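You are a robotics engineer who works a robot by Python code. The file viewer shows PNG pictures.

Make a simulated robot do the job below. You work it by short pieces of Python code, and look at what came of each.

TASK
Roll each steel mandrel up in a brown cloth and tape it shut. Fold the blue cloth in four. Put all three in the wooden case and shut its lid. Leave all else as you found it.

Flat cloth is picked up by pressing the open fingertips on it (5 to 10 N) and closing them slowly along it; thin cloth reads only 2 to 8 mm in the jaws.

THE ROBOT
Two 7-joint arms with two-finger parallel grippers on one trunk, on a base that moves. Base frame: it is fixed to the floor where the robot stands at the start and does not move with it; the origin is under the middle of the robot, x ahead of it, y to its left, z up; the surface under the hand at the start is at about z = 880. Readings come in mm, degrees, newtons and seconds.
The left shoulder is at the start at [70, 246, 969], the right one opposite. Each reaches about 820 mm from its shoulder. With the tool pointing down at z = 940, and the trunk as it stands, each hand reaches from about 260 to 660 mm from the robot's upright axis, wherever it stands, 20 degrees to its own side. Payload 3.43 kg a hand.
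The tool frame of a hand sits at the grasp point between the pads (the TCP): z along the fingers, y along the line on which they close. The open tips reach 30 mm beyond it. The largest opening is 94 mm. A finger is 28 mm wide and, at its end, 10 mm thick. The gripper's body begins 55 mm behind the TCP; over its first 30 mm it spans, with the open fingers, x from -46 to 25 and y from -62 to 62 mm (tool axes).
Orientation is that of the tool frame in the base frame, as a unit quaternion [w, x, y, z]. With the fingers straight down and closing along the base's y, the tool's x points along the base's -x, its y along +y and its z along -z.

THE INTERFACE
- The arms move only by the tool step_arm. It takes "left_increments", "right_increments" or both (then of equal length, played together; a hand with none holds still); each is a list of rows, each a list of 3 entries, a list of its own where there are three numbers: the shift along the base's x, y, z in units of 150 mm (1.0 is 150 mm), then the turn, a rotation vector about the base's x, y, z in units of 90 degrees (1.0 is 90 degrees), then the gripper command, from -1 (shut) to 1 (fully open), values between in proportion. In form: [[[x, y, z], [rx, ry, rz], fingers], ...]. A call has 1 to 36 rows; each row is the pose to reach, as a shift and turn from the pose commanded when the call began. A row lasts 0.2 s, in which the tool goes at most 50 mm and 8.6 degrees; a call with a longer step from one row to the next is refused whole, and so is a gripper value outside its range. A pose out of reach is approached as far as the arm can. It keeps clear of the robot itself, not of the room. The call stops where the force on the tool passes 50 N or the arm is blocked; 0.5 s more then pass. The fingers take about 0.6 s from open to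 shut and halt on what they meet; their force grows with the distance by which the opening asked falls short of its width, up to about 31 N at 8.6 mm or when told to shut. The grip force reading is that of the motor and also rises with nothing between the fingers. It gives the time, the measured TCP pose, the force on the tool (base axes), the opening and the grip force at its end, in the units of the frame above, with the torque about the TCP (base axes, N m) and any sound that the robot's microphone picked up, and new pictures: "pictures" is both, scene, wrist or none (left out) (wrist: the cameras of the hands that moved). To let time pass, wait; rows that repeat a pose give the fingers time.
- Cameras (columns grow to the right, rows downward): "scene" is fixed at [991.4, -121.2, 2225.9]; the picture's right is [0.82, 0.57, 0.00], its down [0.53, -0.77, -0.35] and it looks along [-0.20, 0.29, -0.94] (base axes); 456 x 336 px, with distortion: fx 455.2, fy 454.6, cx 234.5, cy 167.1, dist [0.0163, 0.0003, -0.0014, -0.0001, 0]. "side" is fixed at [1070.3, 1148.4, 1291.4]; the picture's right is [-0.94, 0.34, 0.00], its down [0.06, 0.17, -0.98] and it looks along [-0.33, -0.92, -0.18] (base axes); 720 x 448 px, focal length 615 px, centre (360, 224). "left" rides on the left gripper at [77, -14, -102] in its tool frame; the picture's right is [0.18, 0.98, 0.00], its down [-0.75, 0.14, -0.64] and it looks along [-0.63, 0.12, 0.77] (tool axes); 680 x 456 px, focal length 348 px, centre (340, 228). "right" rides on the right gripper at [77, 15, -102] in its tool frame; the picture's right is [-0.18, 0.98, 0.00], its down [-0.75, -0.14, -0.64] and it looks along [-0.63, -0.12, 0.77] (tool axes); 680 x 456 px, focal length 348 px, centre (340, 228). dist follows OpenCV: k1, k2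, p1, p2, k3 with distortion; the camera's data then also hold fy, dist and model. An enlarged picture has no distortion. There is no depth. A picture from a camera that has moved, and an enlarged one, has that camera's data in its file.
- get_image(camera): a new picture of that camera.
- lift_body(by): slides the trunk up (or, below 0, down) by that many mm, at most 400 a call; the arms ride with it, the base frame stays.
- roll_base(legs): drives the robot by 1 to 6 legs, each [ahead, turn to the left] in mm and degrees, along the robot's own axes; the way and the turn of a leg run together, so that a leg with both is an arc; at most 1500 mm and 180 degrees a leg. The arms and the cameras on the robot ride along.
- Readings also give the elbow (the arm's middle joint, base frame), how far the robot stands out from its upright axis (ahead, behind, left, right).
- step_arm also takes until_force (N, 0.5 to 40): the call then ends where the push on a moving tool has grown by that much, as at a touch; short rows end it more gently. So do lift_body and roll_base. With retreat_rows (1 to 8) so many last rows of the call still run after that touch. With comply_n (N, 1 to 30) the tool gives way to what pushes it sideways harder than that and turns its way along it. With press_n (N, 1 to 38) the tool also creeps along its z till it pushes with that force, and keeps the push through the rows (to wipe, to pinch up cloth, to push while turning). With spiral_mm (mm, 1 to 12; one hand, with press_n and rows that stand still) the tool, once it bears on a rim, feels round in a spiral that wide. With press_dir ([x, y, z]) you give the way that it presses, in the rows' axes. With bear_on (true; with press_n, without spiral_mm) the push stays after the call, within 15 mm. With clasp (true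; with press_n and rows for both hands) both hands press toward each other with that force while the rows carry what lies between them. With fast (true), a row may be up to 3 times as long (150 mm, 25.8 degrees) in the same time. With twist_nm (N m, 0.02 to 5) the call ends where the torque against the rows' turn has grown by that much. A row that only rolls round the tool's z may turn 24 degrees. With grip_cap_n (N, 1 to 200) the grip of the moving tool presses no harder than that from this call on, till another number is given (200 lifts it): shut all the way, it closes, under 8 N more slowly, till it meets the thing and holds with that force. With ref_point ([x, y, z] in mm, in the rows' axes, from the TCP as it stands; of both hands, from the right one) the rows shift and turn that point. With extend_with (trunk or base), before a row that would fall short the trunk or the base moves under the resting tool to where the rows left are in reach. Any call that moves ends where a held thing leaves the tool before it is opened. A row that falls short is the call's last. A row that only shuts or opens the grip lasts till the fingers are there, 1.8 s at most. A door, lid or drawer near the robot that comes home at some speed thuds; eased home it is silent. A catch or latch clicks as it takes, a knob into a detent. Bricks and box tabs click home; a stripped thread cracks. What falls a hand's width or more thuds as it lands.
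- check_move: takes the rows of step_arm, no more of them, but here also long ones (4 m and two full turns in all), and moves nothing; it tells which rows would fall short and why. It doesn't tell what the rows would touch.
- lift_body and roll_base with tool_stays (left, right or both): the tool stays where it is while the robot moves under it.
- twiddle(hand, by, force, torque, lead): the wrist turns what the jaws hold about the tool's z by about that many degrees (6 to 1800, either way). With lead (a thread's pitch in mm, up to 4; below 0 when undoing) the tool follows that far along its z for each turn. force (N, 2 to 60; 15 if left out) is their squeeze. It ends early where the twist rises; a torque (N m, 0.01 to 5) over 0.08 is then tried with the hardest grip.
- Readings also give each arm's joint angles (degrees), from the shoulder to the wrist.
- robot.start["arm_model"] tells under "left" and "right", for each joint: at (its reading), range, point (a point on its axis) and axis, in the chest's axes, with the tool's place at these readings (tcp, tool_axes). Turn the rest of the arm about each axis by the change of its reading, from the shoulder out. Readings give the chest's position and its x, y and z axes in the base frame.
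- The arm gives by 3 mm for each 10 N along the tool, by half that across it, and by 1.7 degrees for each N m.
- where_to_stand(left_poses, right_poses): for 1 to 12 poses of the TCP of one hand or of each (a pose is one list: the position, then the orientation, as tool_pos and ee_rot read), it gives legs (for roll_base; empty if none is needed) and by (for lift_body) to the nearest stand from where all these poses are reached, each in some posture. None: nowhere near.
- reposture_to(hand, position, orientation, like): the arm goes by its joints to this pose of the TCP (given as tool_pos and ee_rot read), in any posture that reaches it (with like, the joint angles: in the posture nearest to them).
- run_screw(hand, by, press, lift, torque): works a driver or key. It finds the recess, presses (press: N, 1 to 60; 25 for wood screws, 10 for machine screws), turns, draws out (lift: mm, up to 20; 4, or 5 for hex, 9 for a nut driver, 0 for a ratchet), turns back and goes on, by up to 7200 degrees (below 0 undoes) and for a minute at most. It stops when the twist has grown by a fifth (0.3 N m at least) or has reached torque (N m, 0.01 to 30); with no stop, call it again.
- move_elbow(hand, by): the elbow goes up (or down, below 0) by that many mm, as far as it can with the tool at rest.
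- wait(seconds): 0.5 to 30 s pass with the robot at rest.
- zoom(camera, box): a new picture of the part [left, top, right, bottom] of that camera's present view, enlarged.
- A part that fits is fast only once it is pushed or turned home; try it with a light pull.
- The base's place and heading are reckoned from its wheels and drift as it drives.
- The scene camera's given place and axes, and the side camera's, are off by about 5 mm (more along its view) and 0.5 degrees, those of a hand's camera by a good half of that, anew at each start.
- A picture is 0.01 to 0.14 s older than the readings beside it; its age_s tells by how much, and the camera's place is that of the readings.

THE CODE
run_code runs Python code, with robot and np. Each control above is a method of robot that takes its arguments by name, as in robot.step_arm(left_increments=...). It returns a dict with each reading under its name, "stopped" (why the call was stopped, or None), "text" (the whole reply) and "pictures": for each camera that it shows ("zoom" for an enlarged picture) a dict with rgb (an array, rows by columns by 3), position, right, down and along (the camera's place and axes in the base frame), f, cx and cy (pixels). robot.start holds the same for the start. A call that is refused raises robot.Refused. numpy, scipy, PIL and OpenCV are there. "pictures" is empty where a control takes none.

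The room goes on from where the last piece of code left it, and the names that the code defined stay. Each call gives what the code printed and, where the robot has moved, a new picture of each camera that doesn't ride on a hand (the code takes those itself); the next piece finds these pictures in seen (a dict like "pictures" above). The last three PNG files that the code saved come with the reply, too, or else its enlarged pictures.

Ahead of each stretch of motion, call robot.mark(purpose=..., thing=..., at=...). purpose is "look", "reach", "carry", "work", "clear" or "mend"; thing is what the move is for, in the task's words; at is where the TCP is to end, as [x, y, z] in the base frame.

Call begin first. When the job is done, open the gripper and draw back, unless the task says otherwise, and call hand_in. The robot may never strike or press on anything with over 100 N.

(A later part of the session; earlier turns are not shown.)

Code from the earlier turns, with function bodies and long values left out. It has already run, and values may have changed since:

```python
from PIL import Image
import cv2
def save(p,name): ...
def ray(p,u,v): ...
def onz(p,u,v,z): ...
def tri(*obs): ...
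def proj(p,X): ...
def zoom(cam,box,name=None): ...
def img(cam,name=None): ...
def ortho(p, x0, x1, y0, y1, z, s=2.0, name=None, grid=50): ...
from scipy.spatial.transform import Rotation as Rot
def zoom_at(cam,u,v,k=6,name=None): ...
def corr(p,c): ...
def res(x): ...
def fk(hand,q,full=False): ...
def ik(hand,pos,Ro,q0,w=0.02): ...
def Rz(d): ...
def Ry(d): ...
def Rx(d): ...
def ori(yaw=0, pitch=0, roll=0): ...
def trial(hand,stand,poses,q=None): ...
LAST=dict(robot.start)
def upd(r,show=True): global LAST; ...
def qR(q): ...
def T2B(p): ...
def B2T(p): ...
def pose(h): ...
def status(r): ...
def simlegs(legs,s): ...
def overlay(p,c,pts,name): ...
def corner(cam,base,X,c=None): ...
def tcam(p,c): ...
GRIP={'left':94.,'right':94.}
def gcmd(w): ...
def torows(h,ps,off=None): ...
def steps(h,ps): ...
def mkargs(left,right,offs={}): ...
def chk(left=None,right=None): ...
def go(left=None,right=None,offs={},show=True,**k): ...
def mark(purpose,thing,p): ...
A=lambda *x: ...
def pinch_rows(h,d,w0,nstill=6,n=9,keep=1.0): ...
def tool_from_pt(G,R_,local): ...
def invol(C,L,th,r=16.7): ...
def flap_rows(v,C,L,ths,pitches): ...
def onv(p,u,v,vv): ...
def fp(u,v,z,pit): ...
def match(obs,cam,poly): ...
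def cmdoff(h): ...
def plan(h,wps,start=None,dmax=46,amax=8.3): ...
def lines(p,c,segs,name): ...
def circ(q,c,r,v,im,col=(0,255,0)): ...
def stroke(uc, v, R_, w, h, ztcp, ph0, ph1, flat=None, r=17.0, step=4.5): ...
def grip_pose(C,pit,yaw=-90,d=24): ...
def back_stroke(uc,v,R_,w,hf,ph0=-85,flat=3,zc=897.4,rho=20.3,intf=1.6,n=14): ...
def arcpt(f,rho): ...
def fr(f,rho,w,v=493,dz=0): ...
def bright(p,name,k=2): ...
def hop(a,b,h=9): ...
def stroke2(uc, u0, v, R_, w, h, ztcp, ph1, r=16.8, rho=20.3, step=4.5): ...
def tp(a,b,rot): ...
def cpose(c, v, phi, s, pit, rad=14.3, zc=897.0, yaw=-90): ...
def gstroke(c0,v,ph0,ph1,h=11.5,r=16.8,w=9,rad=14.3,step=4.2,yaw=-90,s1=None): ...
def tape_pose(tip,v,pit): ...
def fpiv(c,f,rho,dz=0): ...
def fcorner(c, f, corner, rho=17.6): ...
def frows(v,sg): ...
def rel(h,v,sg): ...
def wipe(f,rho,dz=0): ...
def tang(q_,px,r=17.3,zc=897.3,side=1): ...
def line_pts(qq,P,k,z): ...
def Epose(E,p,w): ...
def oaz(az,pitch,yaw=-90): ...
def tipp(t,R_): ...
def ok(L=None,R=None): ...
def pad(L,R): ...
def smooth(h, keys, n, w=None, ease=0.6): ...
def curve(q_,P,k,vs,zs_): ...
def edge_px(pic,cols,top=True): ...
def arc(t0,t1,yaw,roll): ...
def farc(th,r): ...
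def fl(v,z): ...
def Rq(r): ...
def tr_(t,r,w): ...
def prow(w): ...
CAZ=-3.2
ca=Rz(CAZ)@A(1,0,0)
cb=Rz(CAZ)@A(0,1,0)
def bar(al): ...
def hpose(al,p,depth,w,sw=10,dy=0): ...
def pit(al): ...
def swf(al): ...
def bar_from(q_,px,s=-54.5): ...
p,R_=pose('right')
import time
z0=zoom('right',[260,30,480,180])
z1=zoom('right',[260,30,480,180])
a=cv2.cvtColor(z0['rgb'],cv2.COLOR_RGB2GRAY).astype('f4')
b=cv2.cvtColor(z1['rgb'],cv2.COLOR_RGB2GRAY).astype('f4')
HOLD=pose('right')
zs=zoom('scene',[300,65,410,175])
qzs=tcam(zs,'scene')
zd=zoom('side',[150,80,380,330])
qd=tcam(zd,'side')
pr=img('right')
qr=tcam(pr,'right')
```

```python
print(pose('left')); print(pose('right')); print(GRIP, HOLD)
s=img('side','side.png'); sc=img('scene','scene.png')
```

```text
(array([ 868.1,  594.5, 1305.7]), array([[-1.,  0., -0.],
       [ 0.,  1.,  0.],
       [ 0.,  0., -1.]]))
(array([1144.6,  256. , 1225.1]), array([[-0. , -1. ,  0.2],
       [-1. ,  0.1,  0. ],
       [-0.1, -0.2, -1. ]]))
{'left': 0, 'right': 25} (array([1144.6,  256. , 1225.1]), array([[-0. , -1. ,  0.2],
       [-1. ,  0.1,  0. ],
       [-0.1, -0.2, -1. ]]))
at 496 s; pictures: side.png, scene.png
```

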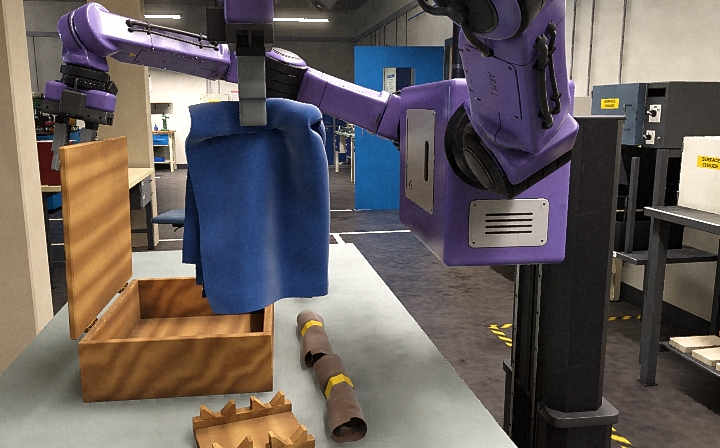

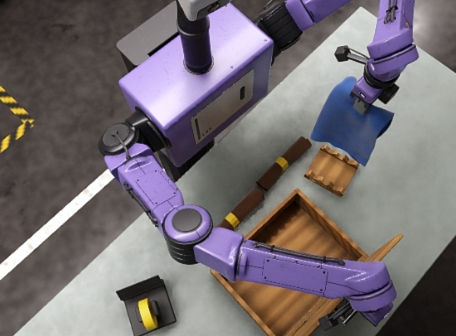

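```python
p,R0=pose('right');t0=p+30*R0[:,2];print(t0,R0[:,2],LAST['right_elbow'] if 'right_elbow' in LAST else [k for k in LAST if 'elb' in k])
def lean(R_,d): return Rot.from_rotvec(-cb*np.radians(d)).as_matrix()@R_
keys=[(t0-34*R0[:,2],R0),(t0-66*R0[:,2]+A(-2,0,0),lean(R0,4)),((1090,252,1283),lean(R0,10)),((960,245,1245),ori(89,15)),((810,262,1080),ori(90,6)),((766,271,965),ori(90,0))]
Rr=smooth('right',keys,26,ease=0.7)
for i,r in enumerate(Rr):
    w=25 if i<8 else min(54,25+(i-7)*3)
    Rr[i]=(r[0],r[1],w)
for r in Rr: print(np.round(r[0]+30*r[1][:,2]),np.round(r[1][:,2],2),r[2])
print(ok(None,Rr))
```

```text
[1150.9  257.3 1195.8] [ 0.2  0.  -1. ] [820.0, -24.0, 1355.0]
[1150.  257. 1203.] [ 0.2  0.  -1. ] 25
[1148.  257. 1211.] [ 0.2  0.  -1. ] 25
[1146.  256. 1220.] [ 0.2  0.  -1. ] 25
[1143.  256. 1232.] [ 0.2  0.  -1. ] 25
[1139.  255. 1249.] [ 0.2  0.  -1. ] 25
[1132.  254. 1264.] [ 0.3  0.  -1. ] 25
[1112.  253. 1277.] [ 0.3  0.  -0.9] 25
[1085.  252. 1283.] [ 0.4  0.  -0.9] 25
[1055.  250. 1279.] [ 0.3  0.  -0.9] 28
[1021.  248. 1270.] [ 0.3  0.  -0.9] 31
[ 986.  246. 1257.] [ 0.3  0.  -1. ] 34
[ 953.  245. 1242.] [ 0.2  0.  -1. ] 37
[ 923.  246. 1221.] [ 0.2  0.  -1. ] 40
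[ 893.  249. 1195.] [ 0.2  0.  -1. ] 43
[ 867.  253. 1165.] [ 0.2  0.  -1. ] 46
[ 843.  256. 1134.] [ 0.1  0.  -1. ] 49
[ 824.  260. 1105.] [ 0.1  0.  -1. ] 52
[ 809.  262. 1079.] [ 0.1  0.  -1. ] 54
[ 798.  264. 1056.] [ 0.1  0.  -1. ] 54
[ 789.  266. 1035.] [ 0.1  0.  -1. ] 54
[ 782.  267. 1017.] [ 0. -0. -1.] 54
[ 777.  268. 1002.] [ 0.  0. -1.] 54
[773. 269. 990.] [ 0. -0. -1.] 54
[770. 270. 980.] [ 0. -0. -1.] 54
[768. 270. 972.] [ 0. -0. -1.] 54
[766. 271. 965.] [-0. -0. -1.] 54
True
at 496 s; pictures: scene, side
```

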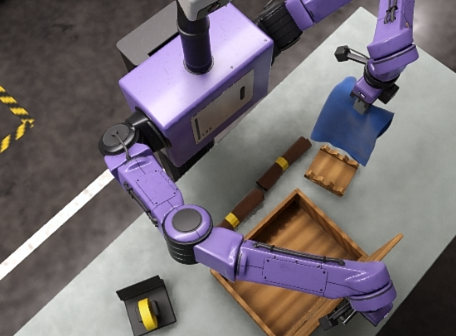

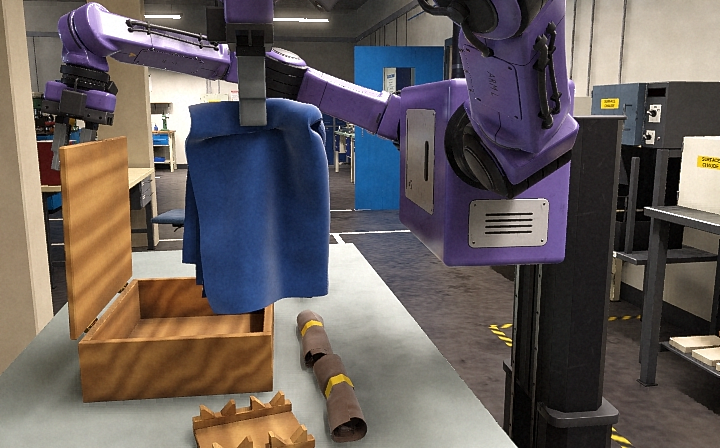

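```python
keys=[(t0-34*R0[:,2],R0),(t0-68*R0[:,2]+A(2,0,0),lean(R0,4)),((1095,252,1288),lean(R0,10)),((960,245,1245),ori(89,15)),((810,262,1080),ori(90,6)),((766,271,965),ori(90,0))]
Rr=smooth('right',keys,26,ease=0.7)
Rr=[(r[0],r[1],25 if i<8 else min(54,25+(i-7)*3)) for i,r in enumerate(Rr)]
if ok(None,Rr):
    mark('reach','first rolled mandrel',Rr[-1][0])
    r=go(None,Rr)
    pr=img('right');bright(pr,'r.png',1.5);qr=tcam(pr,'right')
    ortho(qr,680,880,120,420,905,3,'o.png',grid=20)
```

```text
t 502.1 stopped: None
  left [ 868.1  594.5 1305.7] z [-0.0, 0.01, -1.0] y [0.03, 1.0, 0.01] F [-0.4  0.1 -2.3] w 13.5 g 23.3 q [148, 57, 69, 115, -3, -130, 107]
  right [765.6 271.3 995.2] z [0.0, -0.0, -1.0] y [-1.0, -0.0, -0.0] F [ 0.2  0.  -0.1] w 52.5 g 0.1 q [111, 42, 58, 141, -72, -79, 24]
   right joints allow a turn about the tool's z of [250.0, -200.0]
at 502 s; pictures: scene, side, r.png, o.png
```

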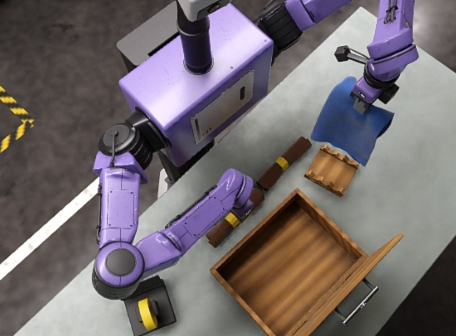

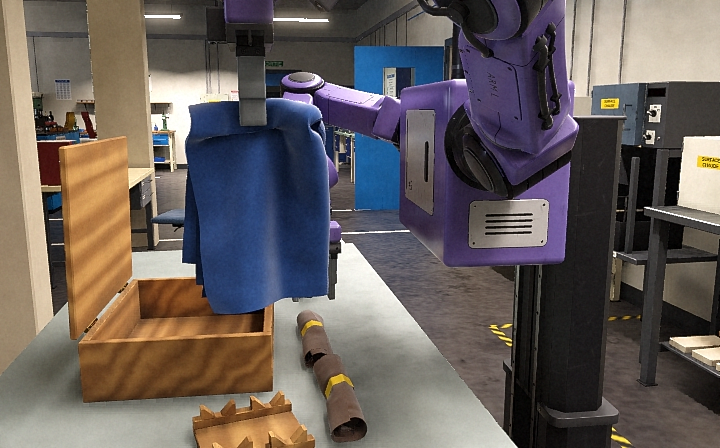

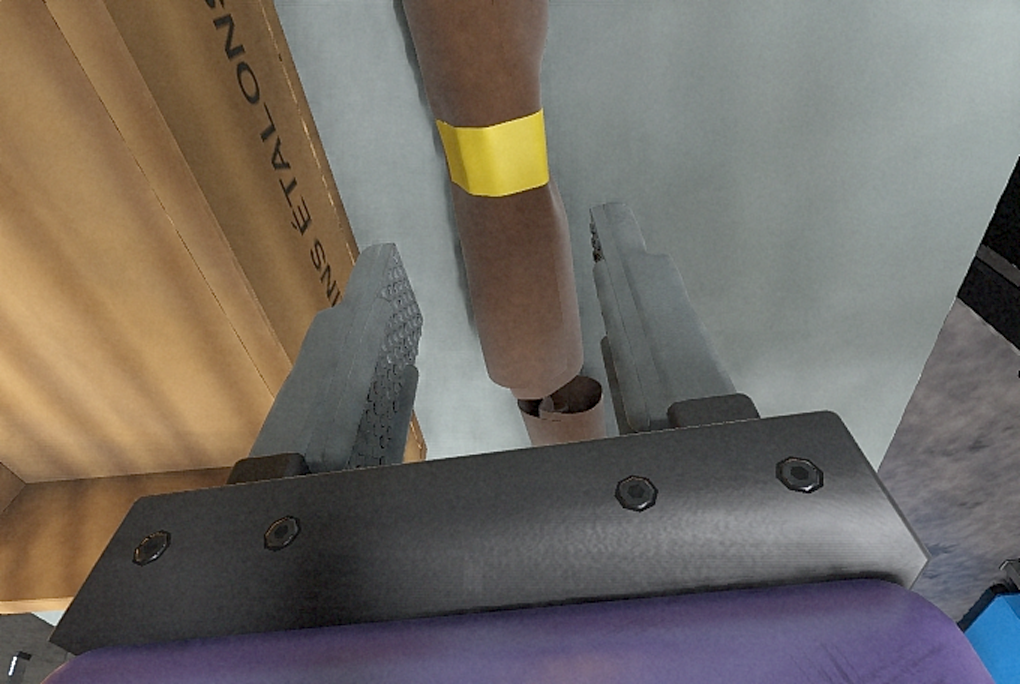

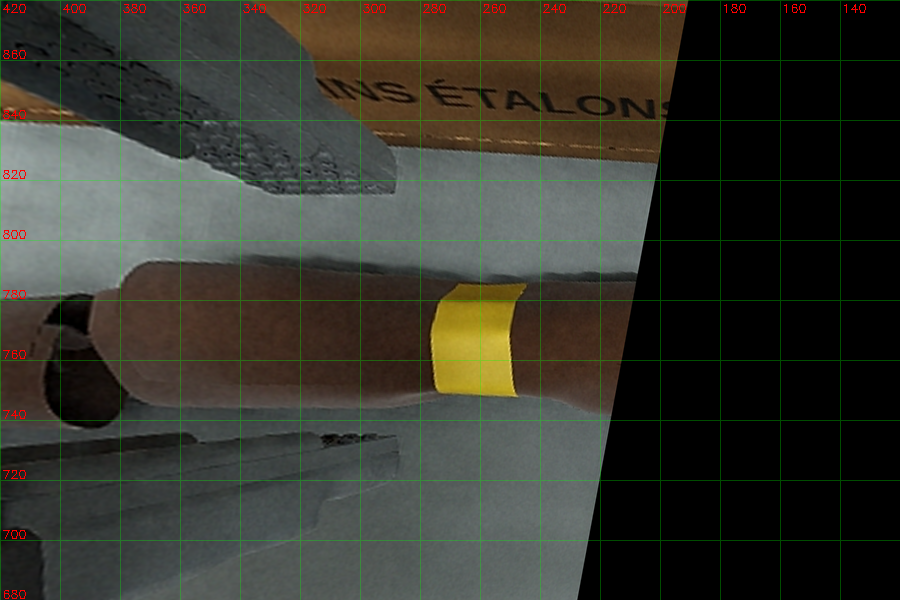

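```python
z1=zoom('side',[150,70,390,330],'z1.png');q1=tcam(z1,'side')
z2=zoom('scene',[290,55,420,185],'z2.png');q2=tcam(z2,'scene')
pl=img('left');bright(pl,'l.png',1.5);ql=tcam(pl,'left')
print(z1['rgb'].shape,z2['rgb'].shape)
qs=tcam(img('side'),'side')
for x,y in[(183,250),(330,290),(210,310),(250,313),(190,105),(322,108),(197,283),(252,125)]:
    print(x,y,np.round(onv(qs,x,y,594)),np.round(onv(qs,x,y,620)),np.round(onv(qs,x,y,570)))
```

```text
(448, 720, 3) (334, 456, 3)
183 250 [ 947.  594. 1136.] [ 945.  620. 1141.] [ 950.  570. 1130.]
330 290 [ 778.  594. 1079.] [ 781.  620. 1086.] [ 775.  570. 1071.]
210 310 [ 921.  594. 1062.] [ 919.  620. 1070.] [ 922.  570. 1054.]
250 313 [ 874.  594. 1055.] [ 874.  620. 1064.] [ 875.  570. 1047.]
190 105 [ 931.  594. 1299.] [ 929.  620. 1299.] [ 933.  570. 1299.]
322 108 [ 785.  594. 1296.] [ 788.  620. 1296.] [ 782.  570. 1296.]
197 283 [ 934.  594. 1096.] [ 932.  620. 1103.] [ 936.  570. 1089.]
252 125 [ 865.  594. 1277.] [ 865.  620. 1277.] [ 864.  570. 1276.]
at 502 s; pictures: z1.png, z2.png, l.png
```

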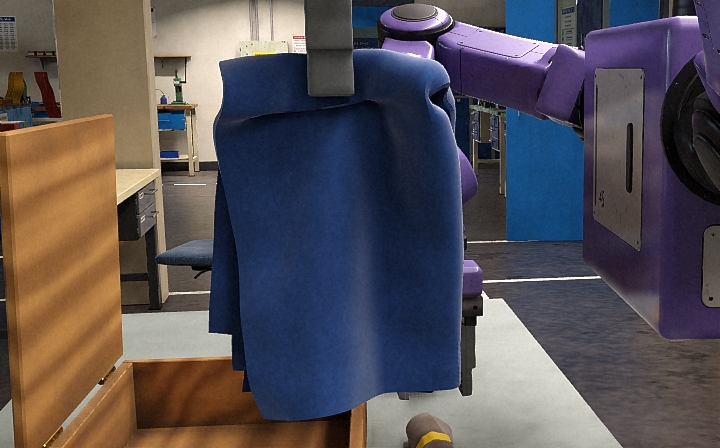

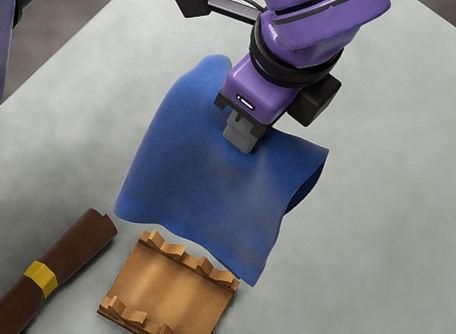

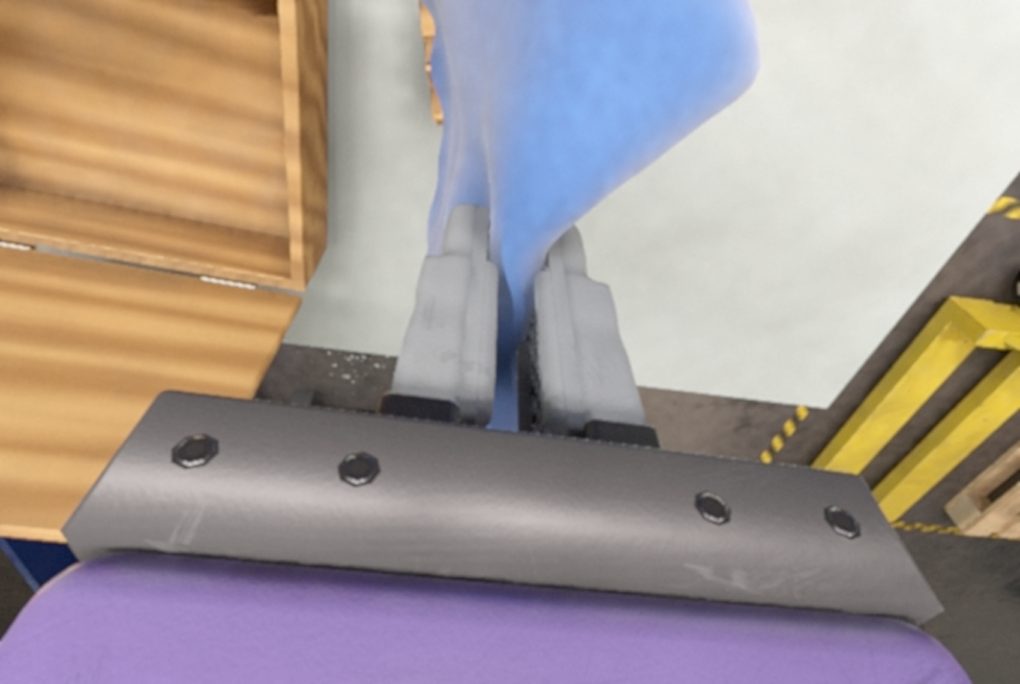

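```python
CC0=A(971,266,0)
def cp(a,b,z): return CC0+ca*a+cb*b+A(0,0,z)
def cab(X): d=np.array(X,float)-CC0;return np.round([d@ca,d@cb,d[2]],1)
def cori(roll,pitch=0,yaw=0): return Rz(CAZ)@ori(yaw,pitch,roll)
print(ca,cb,Rz(CAZ)@A(1,0,0))
keys=[(cp(-25,230,1265),cori(-4)),(cp(18,80,1240),cori(-10)),(cp(26,-60,1215),cori(-17)),(cp(26,-122,1192),cori(-20))]
L=smooth('left',keys,24,ease=0.9)
print(ok(L,None))
r=robot.check_move(**mkargs(L,None,{}));print(r['text'])
for x in L[::2]: print(np.round(x[0]+30*x[1][:,2]))
```

```text
[ 1.  -0.1  0. ] [0.1 1.  0. ] [ 1.  -0.1  0. ]
left hand would fall short: row 22, 23, 24 (row 22: the arm would meet the robot's body; short by 5.0 mm and 0.0 degrees; no clear posture reaches the last pose from here; it does with the base 100.0 mm ahead and 0.0 to the left; it does with the tool turned by [-13.0, -7.0, 4.0] degrees about the base axes; with extend_with the robot looks for a place from which the rows are in reach)
False
left hand would fall short: row 22, 23, 24 (row 22: the arm would meet the robot's body; short by 5.0 mm and 0.0 degrees; no clear posture reaches the last pose from here; it does with the base 100.0 mm ahead and 0.0 to the left; it does with the tool turned by [-13.0, -7.0, 4.0] degrees about the base axes; with extend_with the robot looks for a place from which the rows are in reach)
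[ 870.  593. 1276.]
[ 878.  587. 1275.]
[ 898.  572. 1274.]
[ 929.  542. 1271.]
[ 960.  494. 1265.]
[ 982.  426. 1254.]
[ 993.  347. 1240.]
[ 994.  274. 1229.]
[ 994.  215. 1217.]
[ 993.  175. 1206.]
[ 991.  154. 1197.]
[ 990.  145. 1193.]
at 502 s; pictures: scene, side
```

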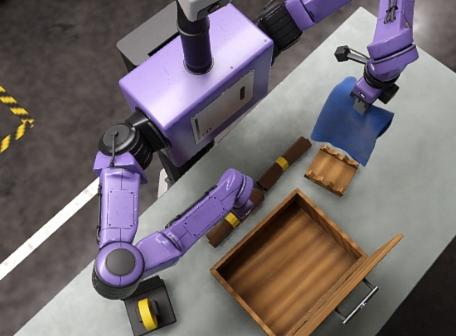

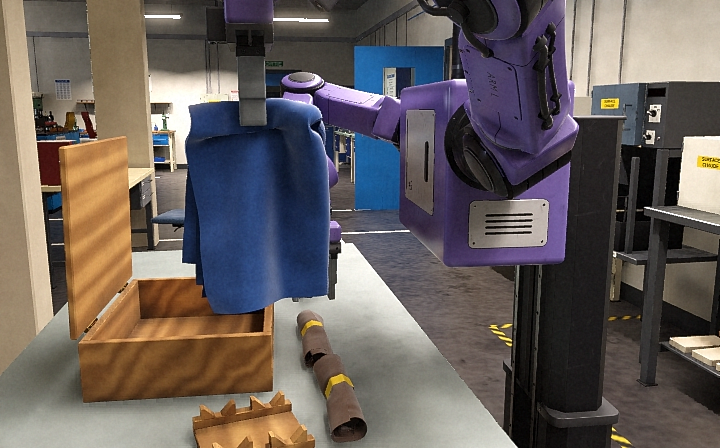

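```python
def tryp(ro,pi=0):
    keys=[(cp(-25,230,1265),cori(ro*.2)),(cp(18,80,1240),cori(ro*.5,pi*.5)),(cp(26,-60,1215),cori(ro*.85,pi)),(cp(26,-122,1192),cori(ro,pi))]
    L=smooth('left',keys,16,ease=0.5)
    lay=[(-122,1150,ro),(-120,1112,ro),(-110,1090,ro),(-75,1070,ro),(-35,1037,ro*.9),(10,997,ro*.75),(50,950,-13),(76,916,-11),(86,906,-10)]
    L2=[(tipp(cp(26,b,z),cori(r_,pi*min(1,abs(r_/ro)))),cori(r_,pi*min(1,abs(r_/ro))),0) for b,z,r_ in lay]
    r=robot.check_move(**mkargs(L+L2,None,{}));print(ro,pi,r['text'][:260])
for ro,pi in[(-24,0),(-28,0),(-32,0),(-24,4),(-20,6)]: tryp(ro,pi)
```

```text
-24 0 every row is in reach
-28 0 every row is in reach
-32 0 every row is in reach
-24 4 every row is in reach
-20 6 every row is in reach
at 502 s; pictures: scene, side
```

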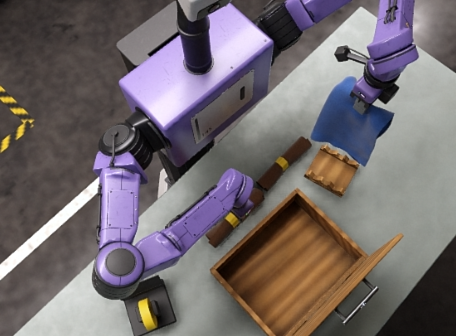

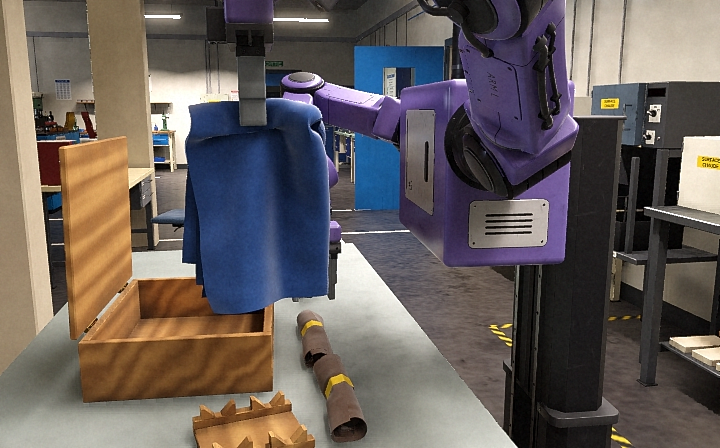

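```python
keys=[(cp(-25,230,1265),cori(-4)),(cp(18,80,1240),cori(-11)),(cp(26,-50,1217),cori(-19)),(cp(26,-106,1198),cori(-22))]
L=smooth('left',keys,25,ease=0.9)
if ok(L,None):
    mark('carry','folded blue cloth',L[-1][0])
    r=go(L,None)
    z1=zoom('side',[40,150,320,410],'z1.png');q1=tcam(z1,'side')
    z2=zoom('scene',[200,170,380,336],'z2.png');q2=tcam(z2,'scene')
    pl=img('left');bright(pl,'l.png',1.5);ql=tcam(pl,'left')
```

```text
t 507.4 stopped: None
  left [ 991.5  170.1 1225.4] z [-0.02, -0.37, -0.93] y [0.05, 0.93, -0.37] F [-0.9  0.2 -0.9] w 12.9 g 22.3 q [112, -16, 81, 42, -26, -93, 86]
  right [765.6 270.9 995.2] z [0.0, -0.0, -1.0] y [-1.0, -0.0, -0.0] F [0.2 0.  0.5] w 52.5 g 0.1 q [110, 42, 57, 141, -72, -79, 24]
   left joints allow a turn about the tool's z of [270.0, -90.0]
at 508 s; pictures: scene, side, z1.png, z2.png, l.png
```

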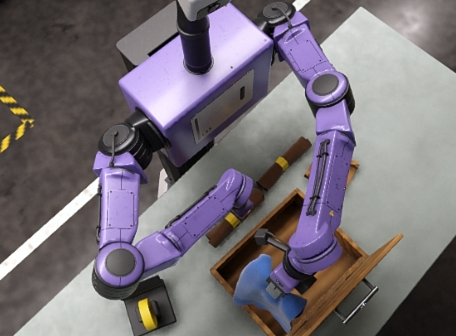

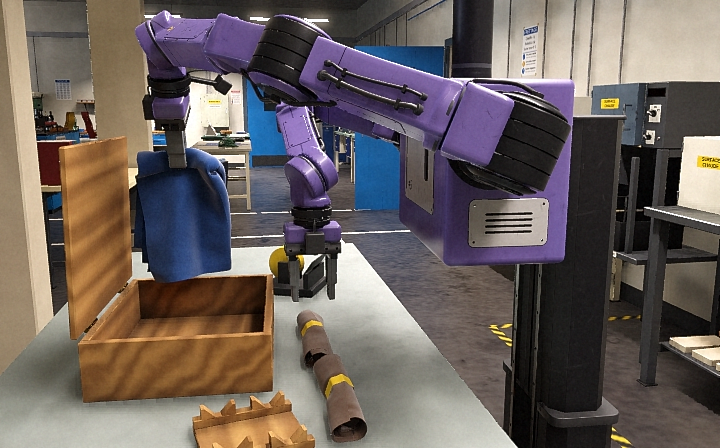

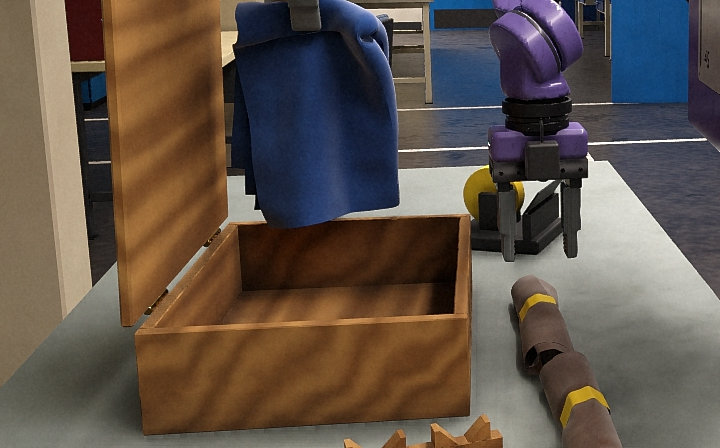

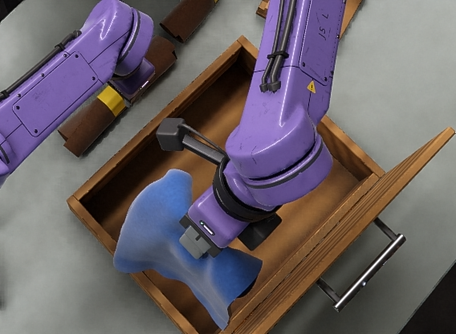

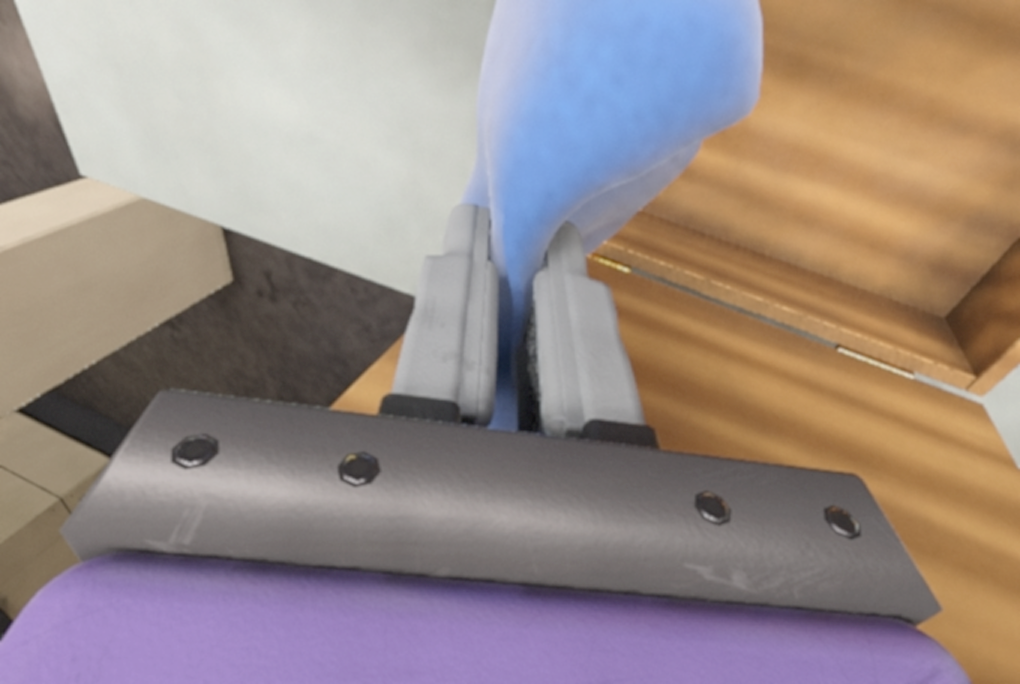

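```python
for (a_,b_) in [((114,264),(398,206)),((222,330),(246,194)),((222,330),(256,208))]:
    X,e=tri((q2,*a_),(q1,*b_));print(cab(X),e)
for z in(985,1000,1015):
    print(z,[cab(onz(q2,x,y,z)) for x,y in[(114,264),(130,272),(152,268),(185,300),(222,330)]])
print([cab(onz(q2,x,y,969)) for x,y in[(82,201),(241,51),(196,333),(68,199)]])
z3=zoom('scene',[225,230,320,330],'z2.png');q3=tcam(z3,'scene')
z4=zoom('side',[120,200,245,300],'z1.png');q4=tcam(z4,'side')
```

```text
[ -39.7 -181.2  979. ] [11.2, 11.2]
[ 115.6 -138.4 1010.4] [6.9, 6.9]
[ 111.4 -138.2  994.5] [12.3, 12.3]
985 [array([ -28.3, -180.3,  985. ]), array([  -6.8, -172. ,  985. ]), array([   9.1, -147.7,  985. ]), array([  66.4, -144.1,  985. ]), array([ 124.1, -135.1,  985. ])]
1000 [array([ -27.4, -180.9, 1000. ]), array([  -6.3, -172.6, 1000. ]), array([   9.4, -148.7, 1000. ]), array([  66. , -145.1, 1000. ]), array([ 123.1, -136.2, 1000. ])]
1015 [array([ -26.6, -181.4, 1015. ]), array([  -5.7, -173.3, 1015. ]), array([   9.8, -149.6, 1015. ]), array([  65.7, -146.1, 1015. ]), array([ 122.1, -137.3, 1015. ])]
[array([-118.3, -155.6,  969. ]), array([-119. ,  151.3,  969. ]), array([ 105. , -160.9,  969. ]), array([-133.1, -167.6,  969. ])]
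at 508 s; pictures: z2.png, z1.png
```

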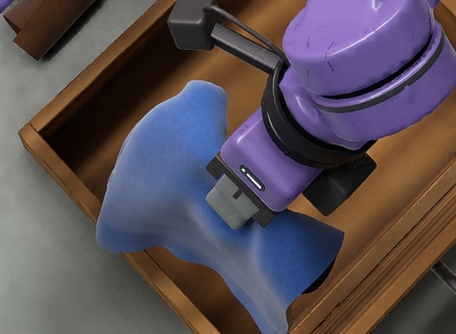

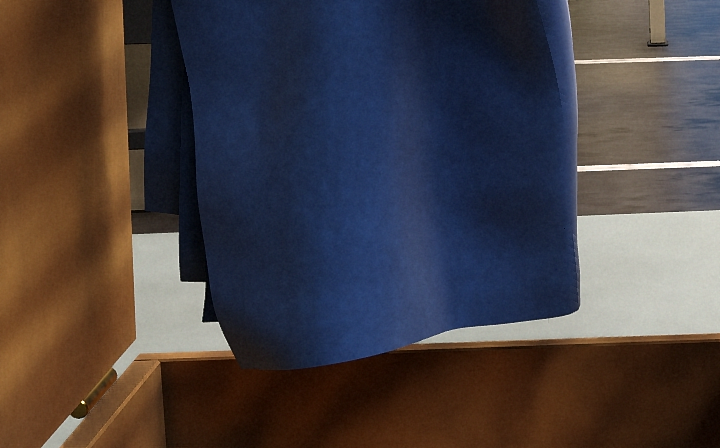

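```python
keys=[(cp(21,-76,1185),cori(-20)),(cp(19,-70,1160),cori(-19)),(cp(20,-80,1137),cori(-20)),(cp(21,-102,1118),cori(-22))]
L=smooth('left',keys,13,ease=0.5)
if ok(L,None):
    mark('carry','folded blue cloth',L[-1][0])
    r=go(L,None)
    z1=zoom('side',[90,190,290,370],'z1.png');q1=tcam(z1,'side')
    z2=zoom('scene',[205,215,335,336],'z2.png');q2=tcam(z2,'scene')
    pl=img('left');bright(pl,'l.png',1.5);ql=tcam(pl,'left')
```

```text
t 511.4 stopped: None
  left [ 986.8  173.8 1145.7] z [-0.02, -0.37, -0.93] y [0.06, 0.93, -0.38] F [ 0.6  0.7 -0.4] w 12.9 g 21.4 q [106, -11, 78, 54, -35, -80, 84]
  right [765.5 270.9 995.2] z [0.0, -0.0, -1.0] y [-1.0, -0.0, -0.0] F [ 0.3 -0.1  0.5] w 52.5 g 0.0 q [110, 42, 58, 141, -72, -79, 24]
   left joints allow a turn about the tool's z of [270.0, -100.0]
at 512 s; pictures: scene, side, z1.png, z2.png, l.png
```

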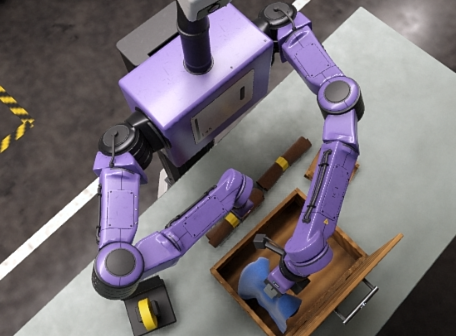

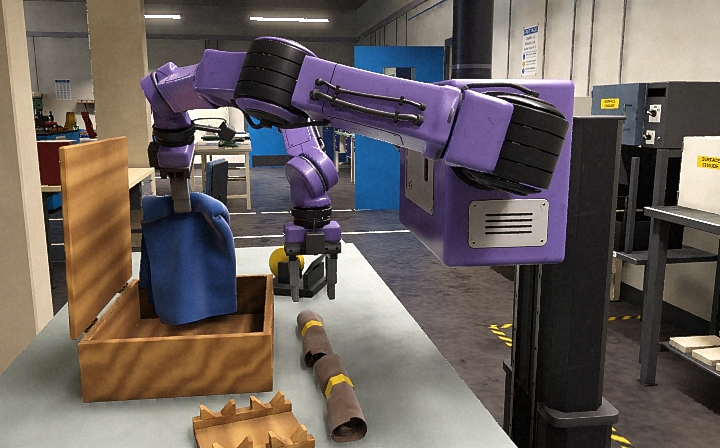

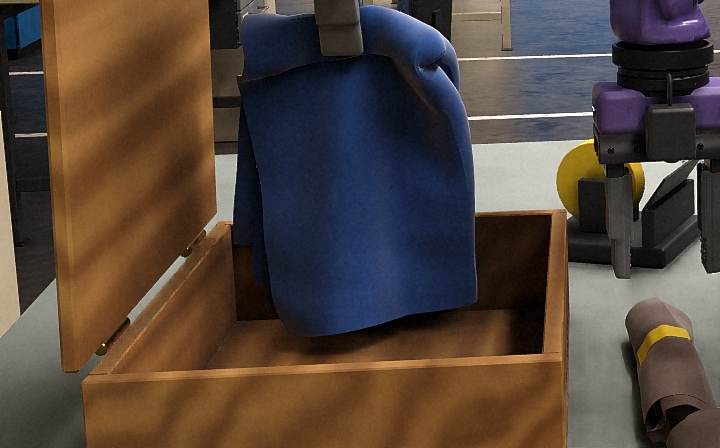

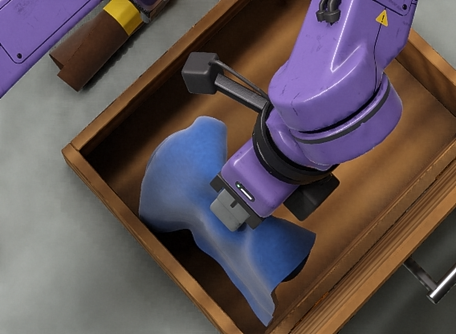

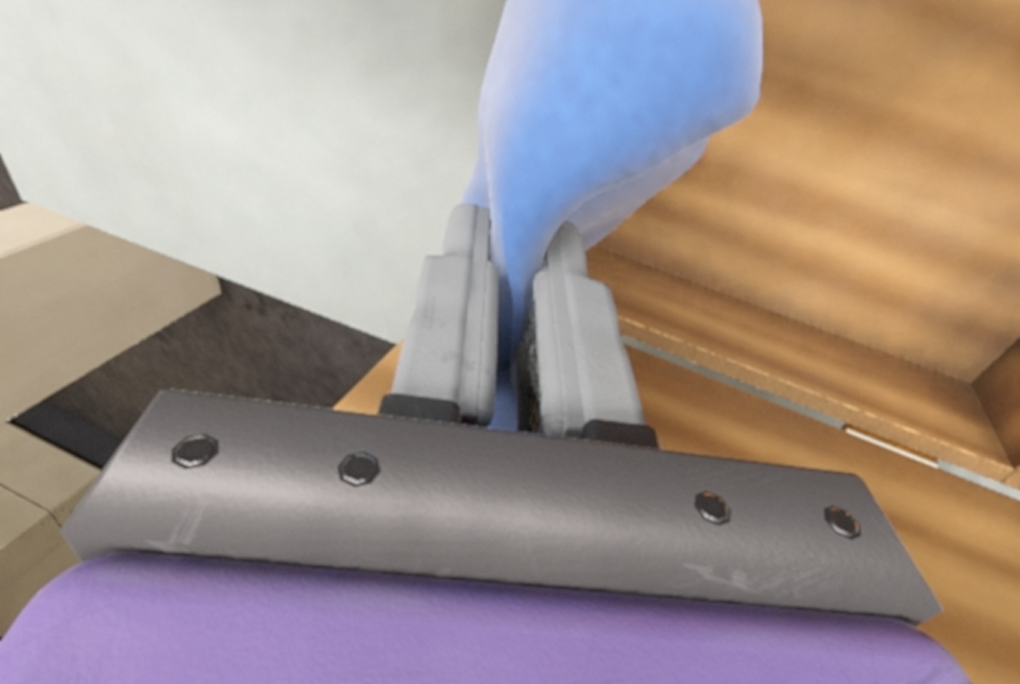

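```python
print([cab(onz(q1,300,335,z)) for z in(893,900,910,920)],[cab(onz(q1,476,303,z)) for z in(893,900,910,920)])
keys=[(cp(22,-102,1100),cori(-22)),(cp(23,-88,1086),cori(-23)),(cp(24,-55,1069),cori(-24)),(cp(25,-20,1042),cori(-24)),(cp(26,15,1005),cori(-23))]
L=smooth('left',keys,15,ease=0.3)
if ok(L,None):
    mark('carry','folded blue cloth',L[-1][0])
    r=go(L,None)
    z1=zoom('side',[90,220,290,380],'z1.png');q1=tcam(z1,'side')
    z2=zoom('scene',[205,215,335,336],'z2.png');q2=tcam(z2,'scene')
    pl=img('left');bright(pl,'l.png',1.5);ql=tcam(pl,'left')
```

```text
[array([  69.1, -117. ,  893. ]), array([ 65.1, -96.8, 900. ]), array([ 59.5, -68.1, 910. ]), array([ 53.9, -39.3, 920. ])] [array([ -59. , -176.3,  893. ]), array([ -60.7, -155.1,  900. ]), array([ -63.1, -124.9,  910. ]), array([-65.6, -94.6, 920. ])]
t 516.1 stopped: None
  left [ 998.1  291.4 1032.9] z [-0.02, -0.39, -0.92] y [0.05, 0.92, -0.39] F [0.1 0.3 0. ] w 12.9 g 21.9 q [100, 12, 70, 80, -49, -63, 78]
  right [765.5 271.1 995.2] z [0.0, -0.0, -1.0] y [-1.0, -0.0, -0.0] F [0.1 0.3 0.3] w 52.5 g 0.1 q [110, 42, 58, 141, -72, -79, 24]
   left joints allow a turn about the tool's z of [260.0, -140.0]
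at 516 s; pictures: scene, side, z1.png, z2.png, l.png
```

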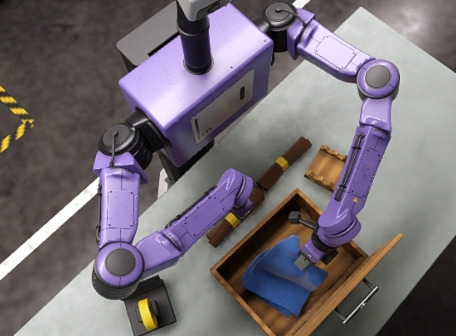

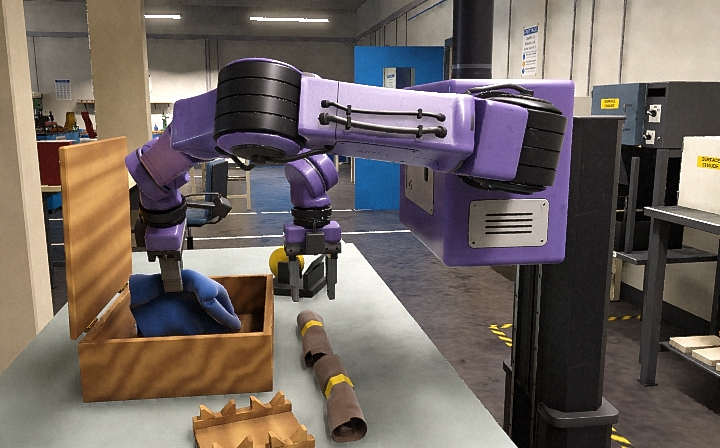

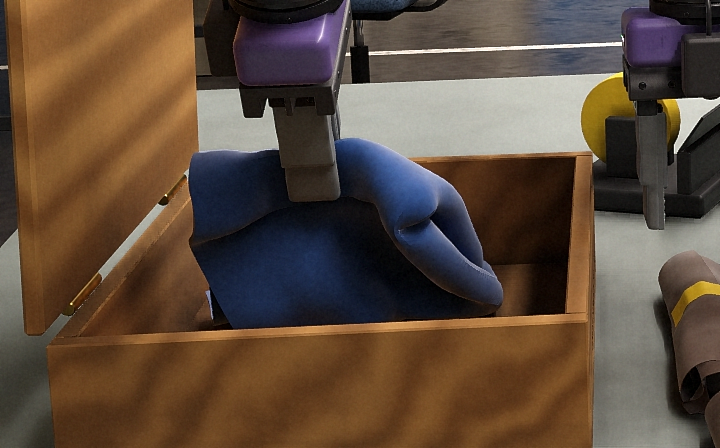

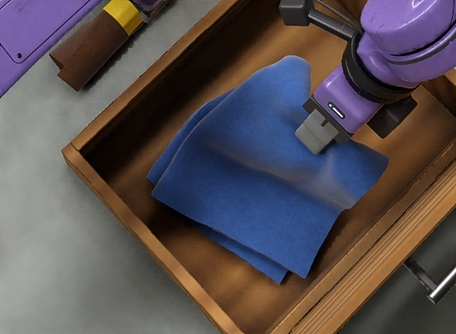

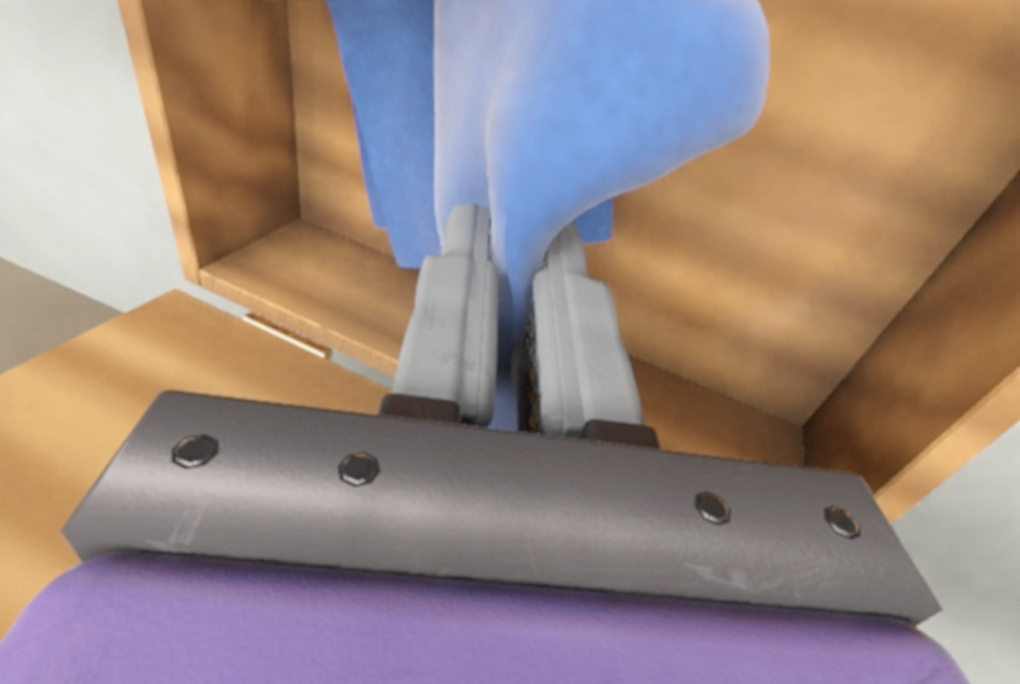

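```python
for x,y in[(612,241),(612,200),(582,243),(397,266),(374,225),(330,0)]:
    print(x,y,[cab(onz(ql,x/1.5,y/1.5,z)) for z in(895,910,930)])
print([cab(onz(q2,x,y,897)) for x,y in[(148,178),(152,195),(305,278),(280,283),(200,232)]])
print([cab(onz(q1,x,y,900)) for x,y in[(210,292),(216,320),(502,305)]])
zl=zoom('left',[300,60,480,200],'l.png')
z1=zoom('side',[125,285,205,345]);bright(z1,'z1.png',1.3)
z2=zoom('scene',[235,225,335,325]);bright(z2,'z2.png',2)
```

```text
612 241 [array([ 64.2,  31.7, 895. ]), array([ 57. ,  33.1, 910. ]), array([ 47.4,  35. , 930. ])]
612 200 [array([ 44.8,  25.4, 895. ]), array([ 38.8,  27.2, 910. ]), array([ 30.8,  29.6, 930. ])]
582 243 [array([ 70.8,  17.9, 895. ]), array([ 63.2,  20.2, 910. ]), array([ 53. ,  23.2, 930. ])]
397 266 [array([128.2, -86.5, 895. ]), array([117. , -77.6, 910. ]), array([102. , -65.8, 930. ])]
374 225 [array([ 106.7, -103.4,  895. ]), array([ 96.8, -93.5, 910. ]), array([ 83.6, -80.2, 930. ])]
330 0 [array([  -1. , -130.3,  895. ]), array([  -4.1, -118.6,  910. ]), array([  -8.3, -103.1,  930. ])]
[array([ -61.5, -120.4,  897. ]), array([ -46.3, -129.1,  897. ]), array([117.3, -72.6, 897. ]), array([103.6, -94.3, 897. ]), array([  13.6, -118.6,  897. ])]
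[array([ 120.2, -105.9,  900. ]), array([104.5, -51.2, 900. ]), array([-74.9, -55. , 900. ])]
at 516 s; pictures: l.png, z1.png, z2.png
```

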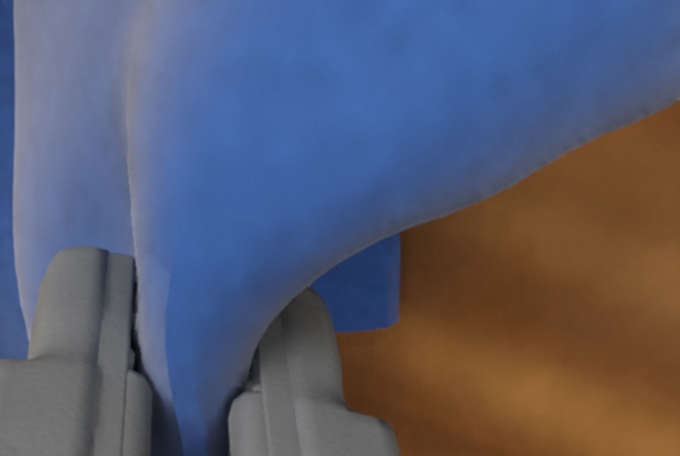

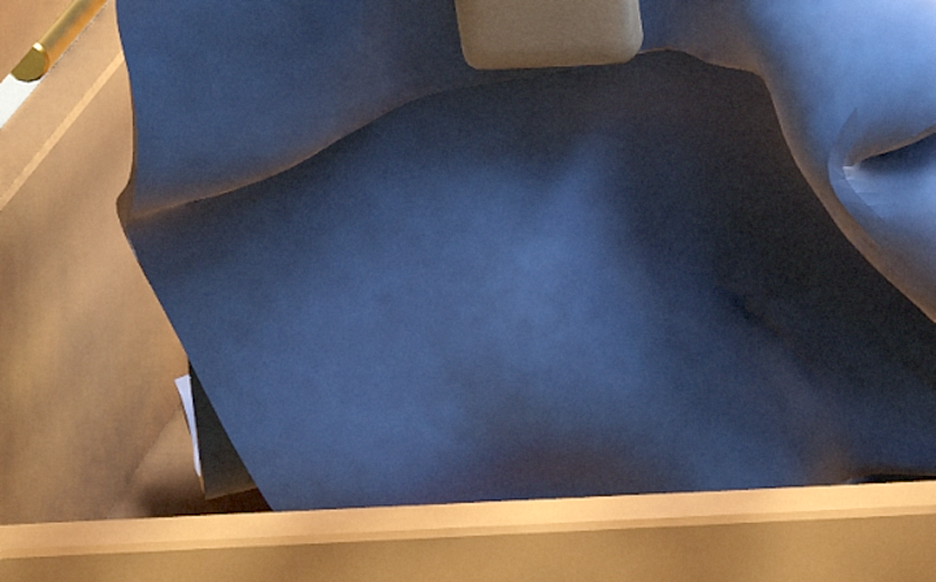

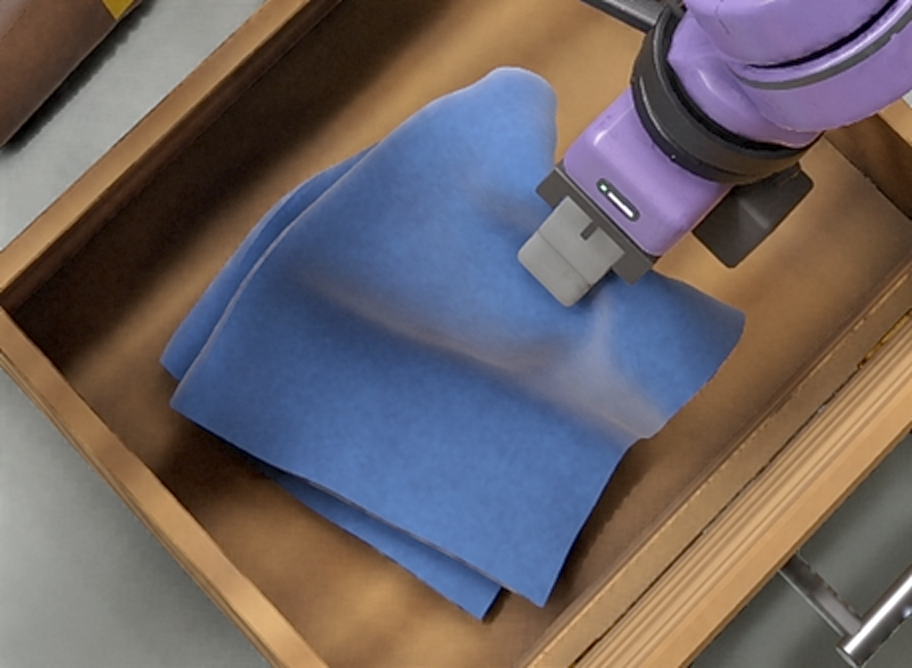

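```python
def rows_(lst,w=0): return [(tipp(cp(a,b,z),cori(r_)),cori(r_),w) for a,b,z,r_ in lst]
for ro,bb in[(-40,-175),(-44,-185),(-48,-195),(-52,-205)]:
    lst=[(24,5,1080,-25),(22,-20,1160,-28),(22,-70,1195,-34),(22,-130,1190,ro*.9),(22,bb,1180,ro),(22,bb,1130,ro),(22,-140,1080,ro),(24,-80,1040,ro*.9),(26,0,1000,-32),(26,50,960,-20),(26,80,920,-12),(26,92,906,-10)]
    r=robot.check_move(**mkargs(rows_(lst),None,{}));print(ro,bb,r['text'][:300])
```

```text
-40 -175 every row is in reach
-44 -185 every row is in reach
-48 -195 every row is in reach
-52 -205 every row is in reach
at 516 s; pictures: scene, side
```

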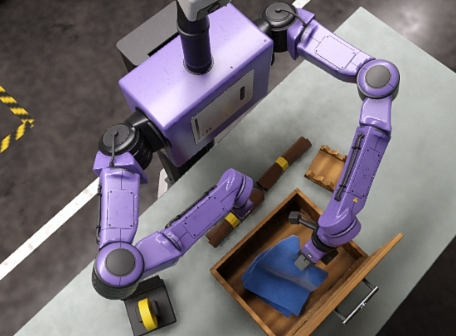

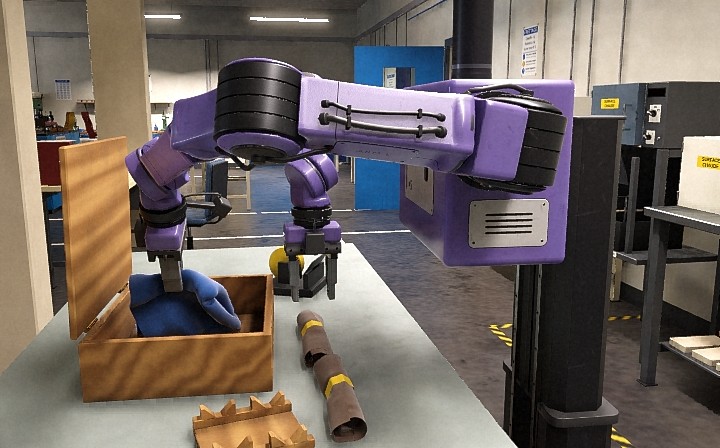

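```python
keys=[(cp(24,8,1085),cori(-25)),(cp(22,-15,1165),cori(-28)),(cp(21,-70,1203),cori(-34)),(cp(20,-140,1200),cori(-42)),(cp(20,-197,1185),cori(-48))]
L=smooth('left',keys,21,ease=0.8)
if ok(L,None):
    mark('mend','folded blue cloth',L[-1][0])
    r=go(L,None)
    z1=zoom('side',[90,130,290,350],'z1.png');q1=tcam(z1,'side')
    z2=zoom('scene',[195,215,335,336],'z2.png');q2=tcam(z2,'scene')
    pl=img('left');bright(pl,'l.png',1.5);ql=tcam(pl,'left')
```

```text
t 520.7 stopped: None
  left [ 981.9   90.2 1205.3] z [-0.04, -0.74, -0.67] y [0.04, 0.67, -0.74] F [-0.7  0.3  0.4] w 12.5 g 21.3 q [102, -14, 87, 48, -36, -60, 71]
  right [765.4 270.8 995.2] z [0.0, -0.0, -1.0] y [-1.0, -0.0, -0.0] F [0.7 0.  0.2] w 52.5 g 0.0 q [110, 42, 58, 141, -72, -79, 24]
   left joints allow a turn about the tool's z of [250.0, -120.0]
at 521 s; pictures: scene, side, z1.png, z2.png, l.png
```

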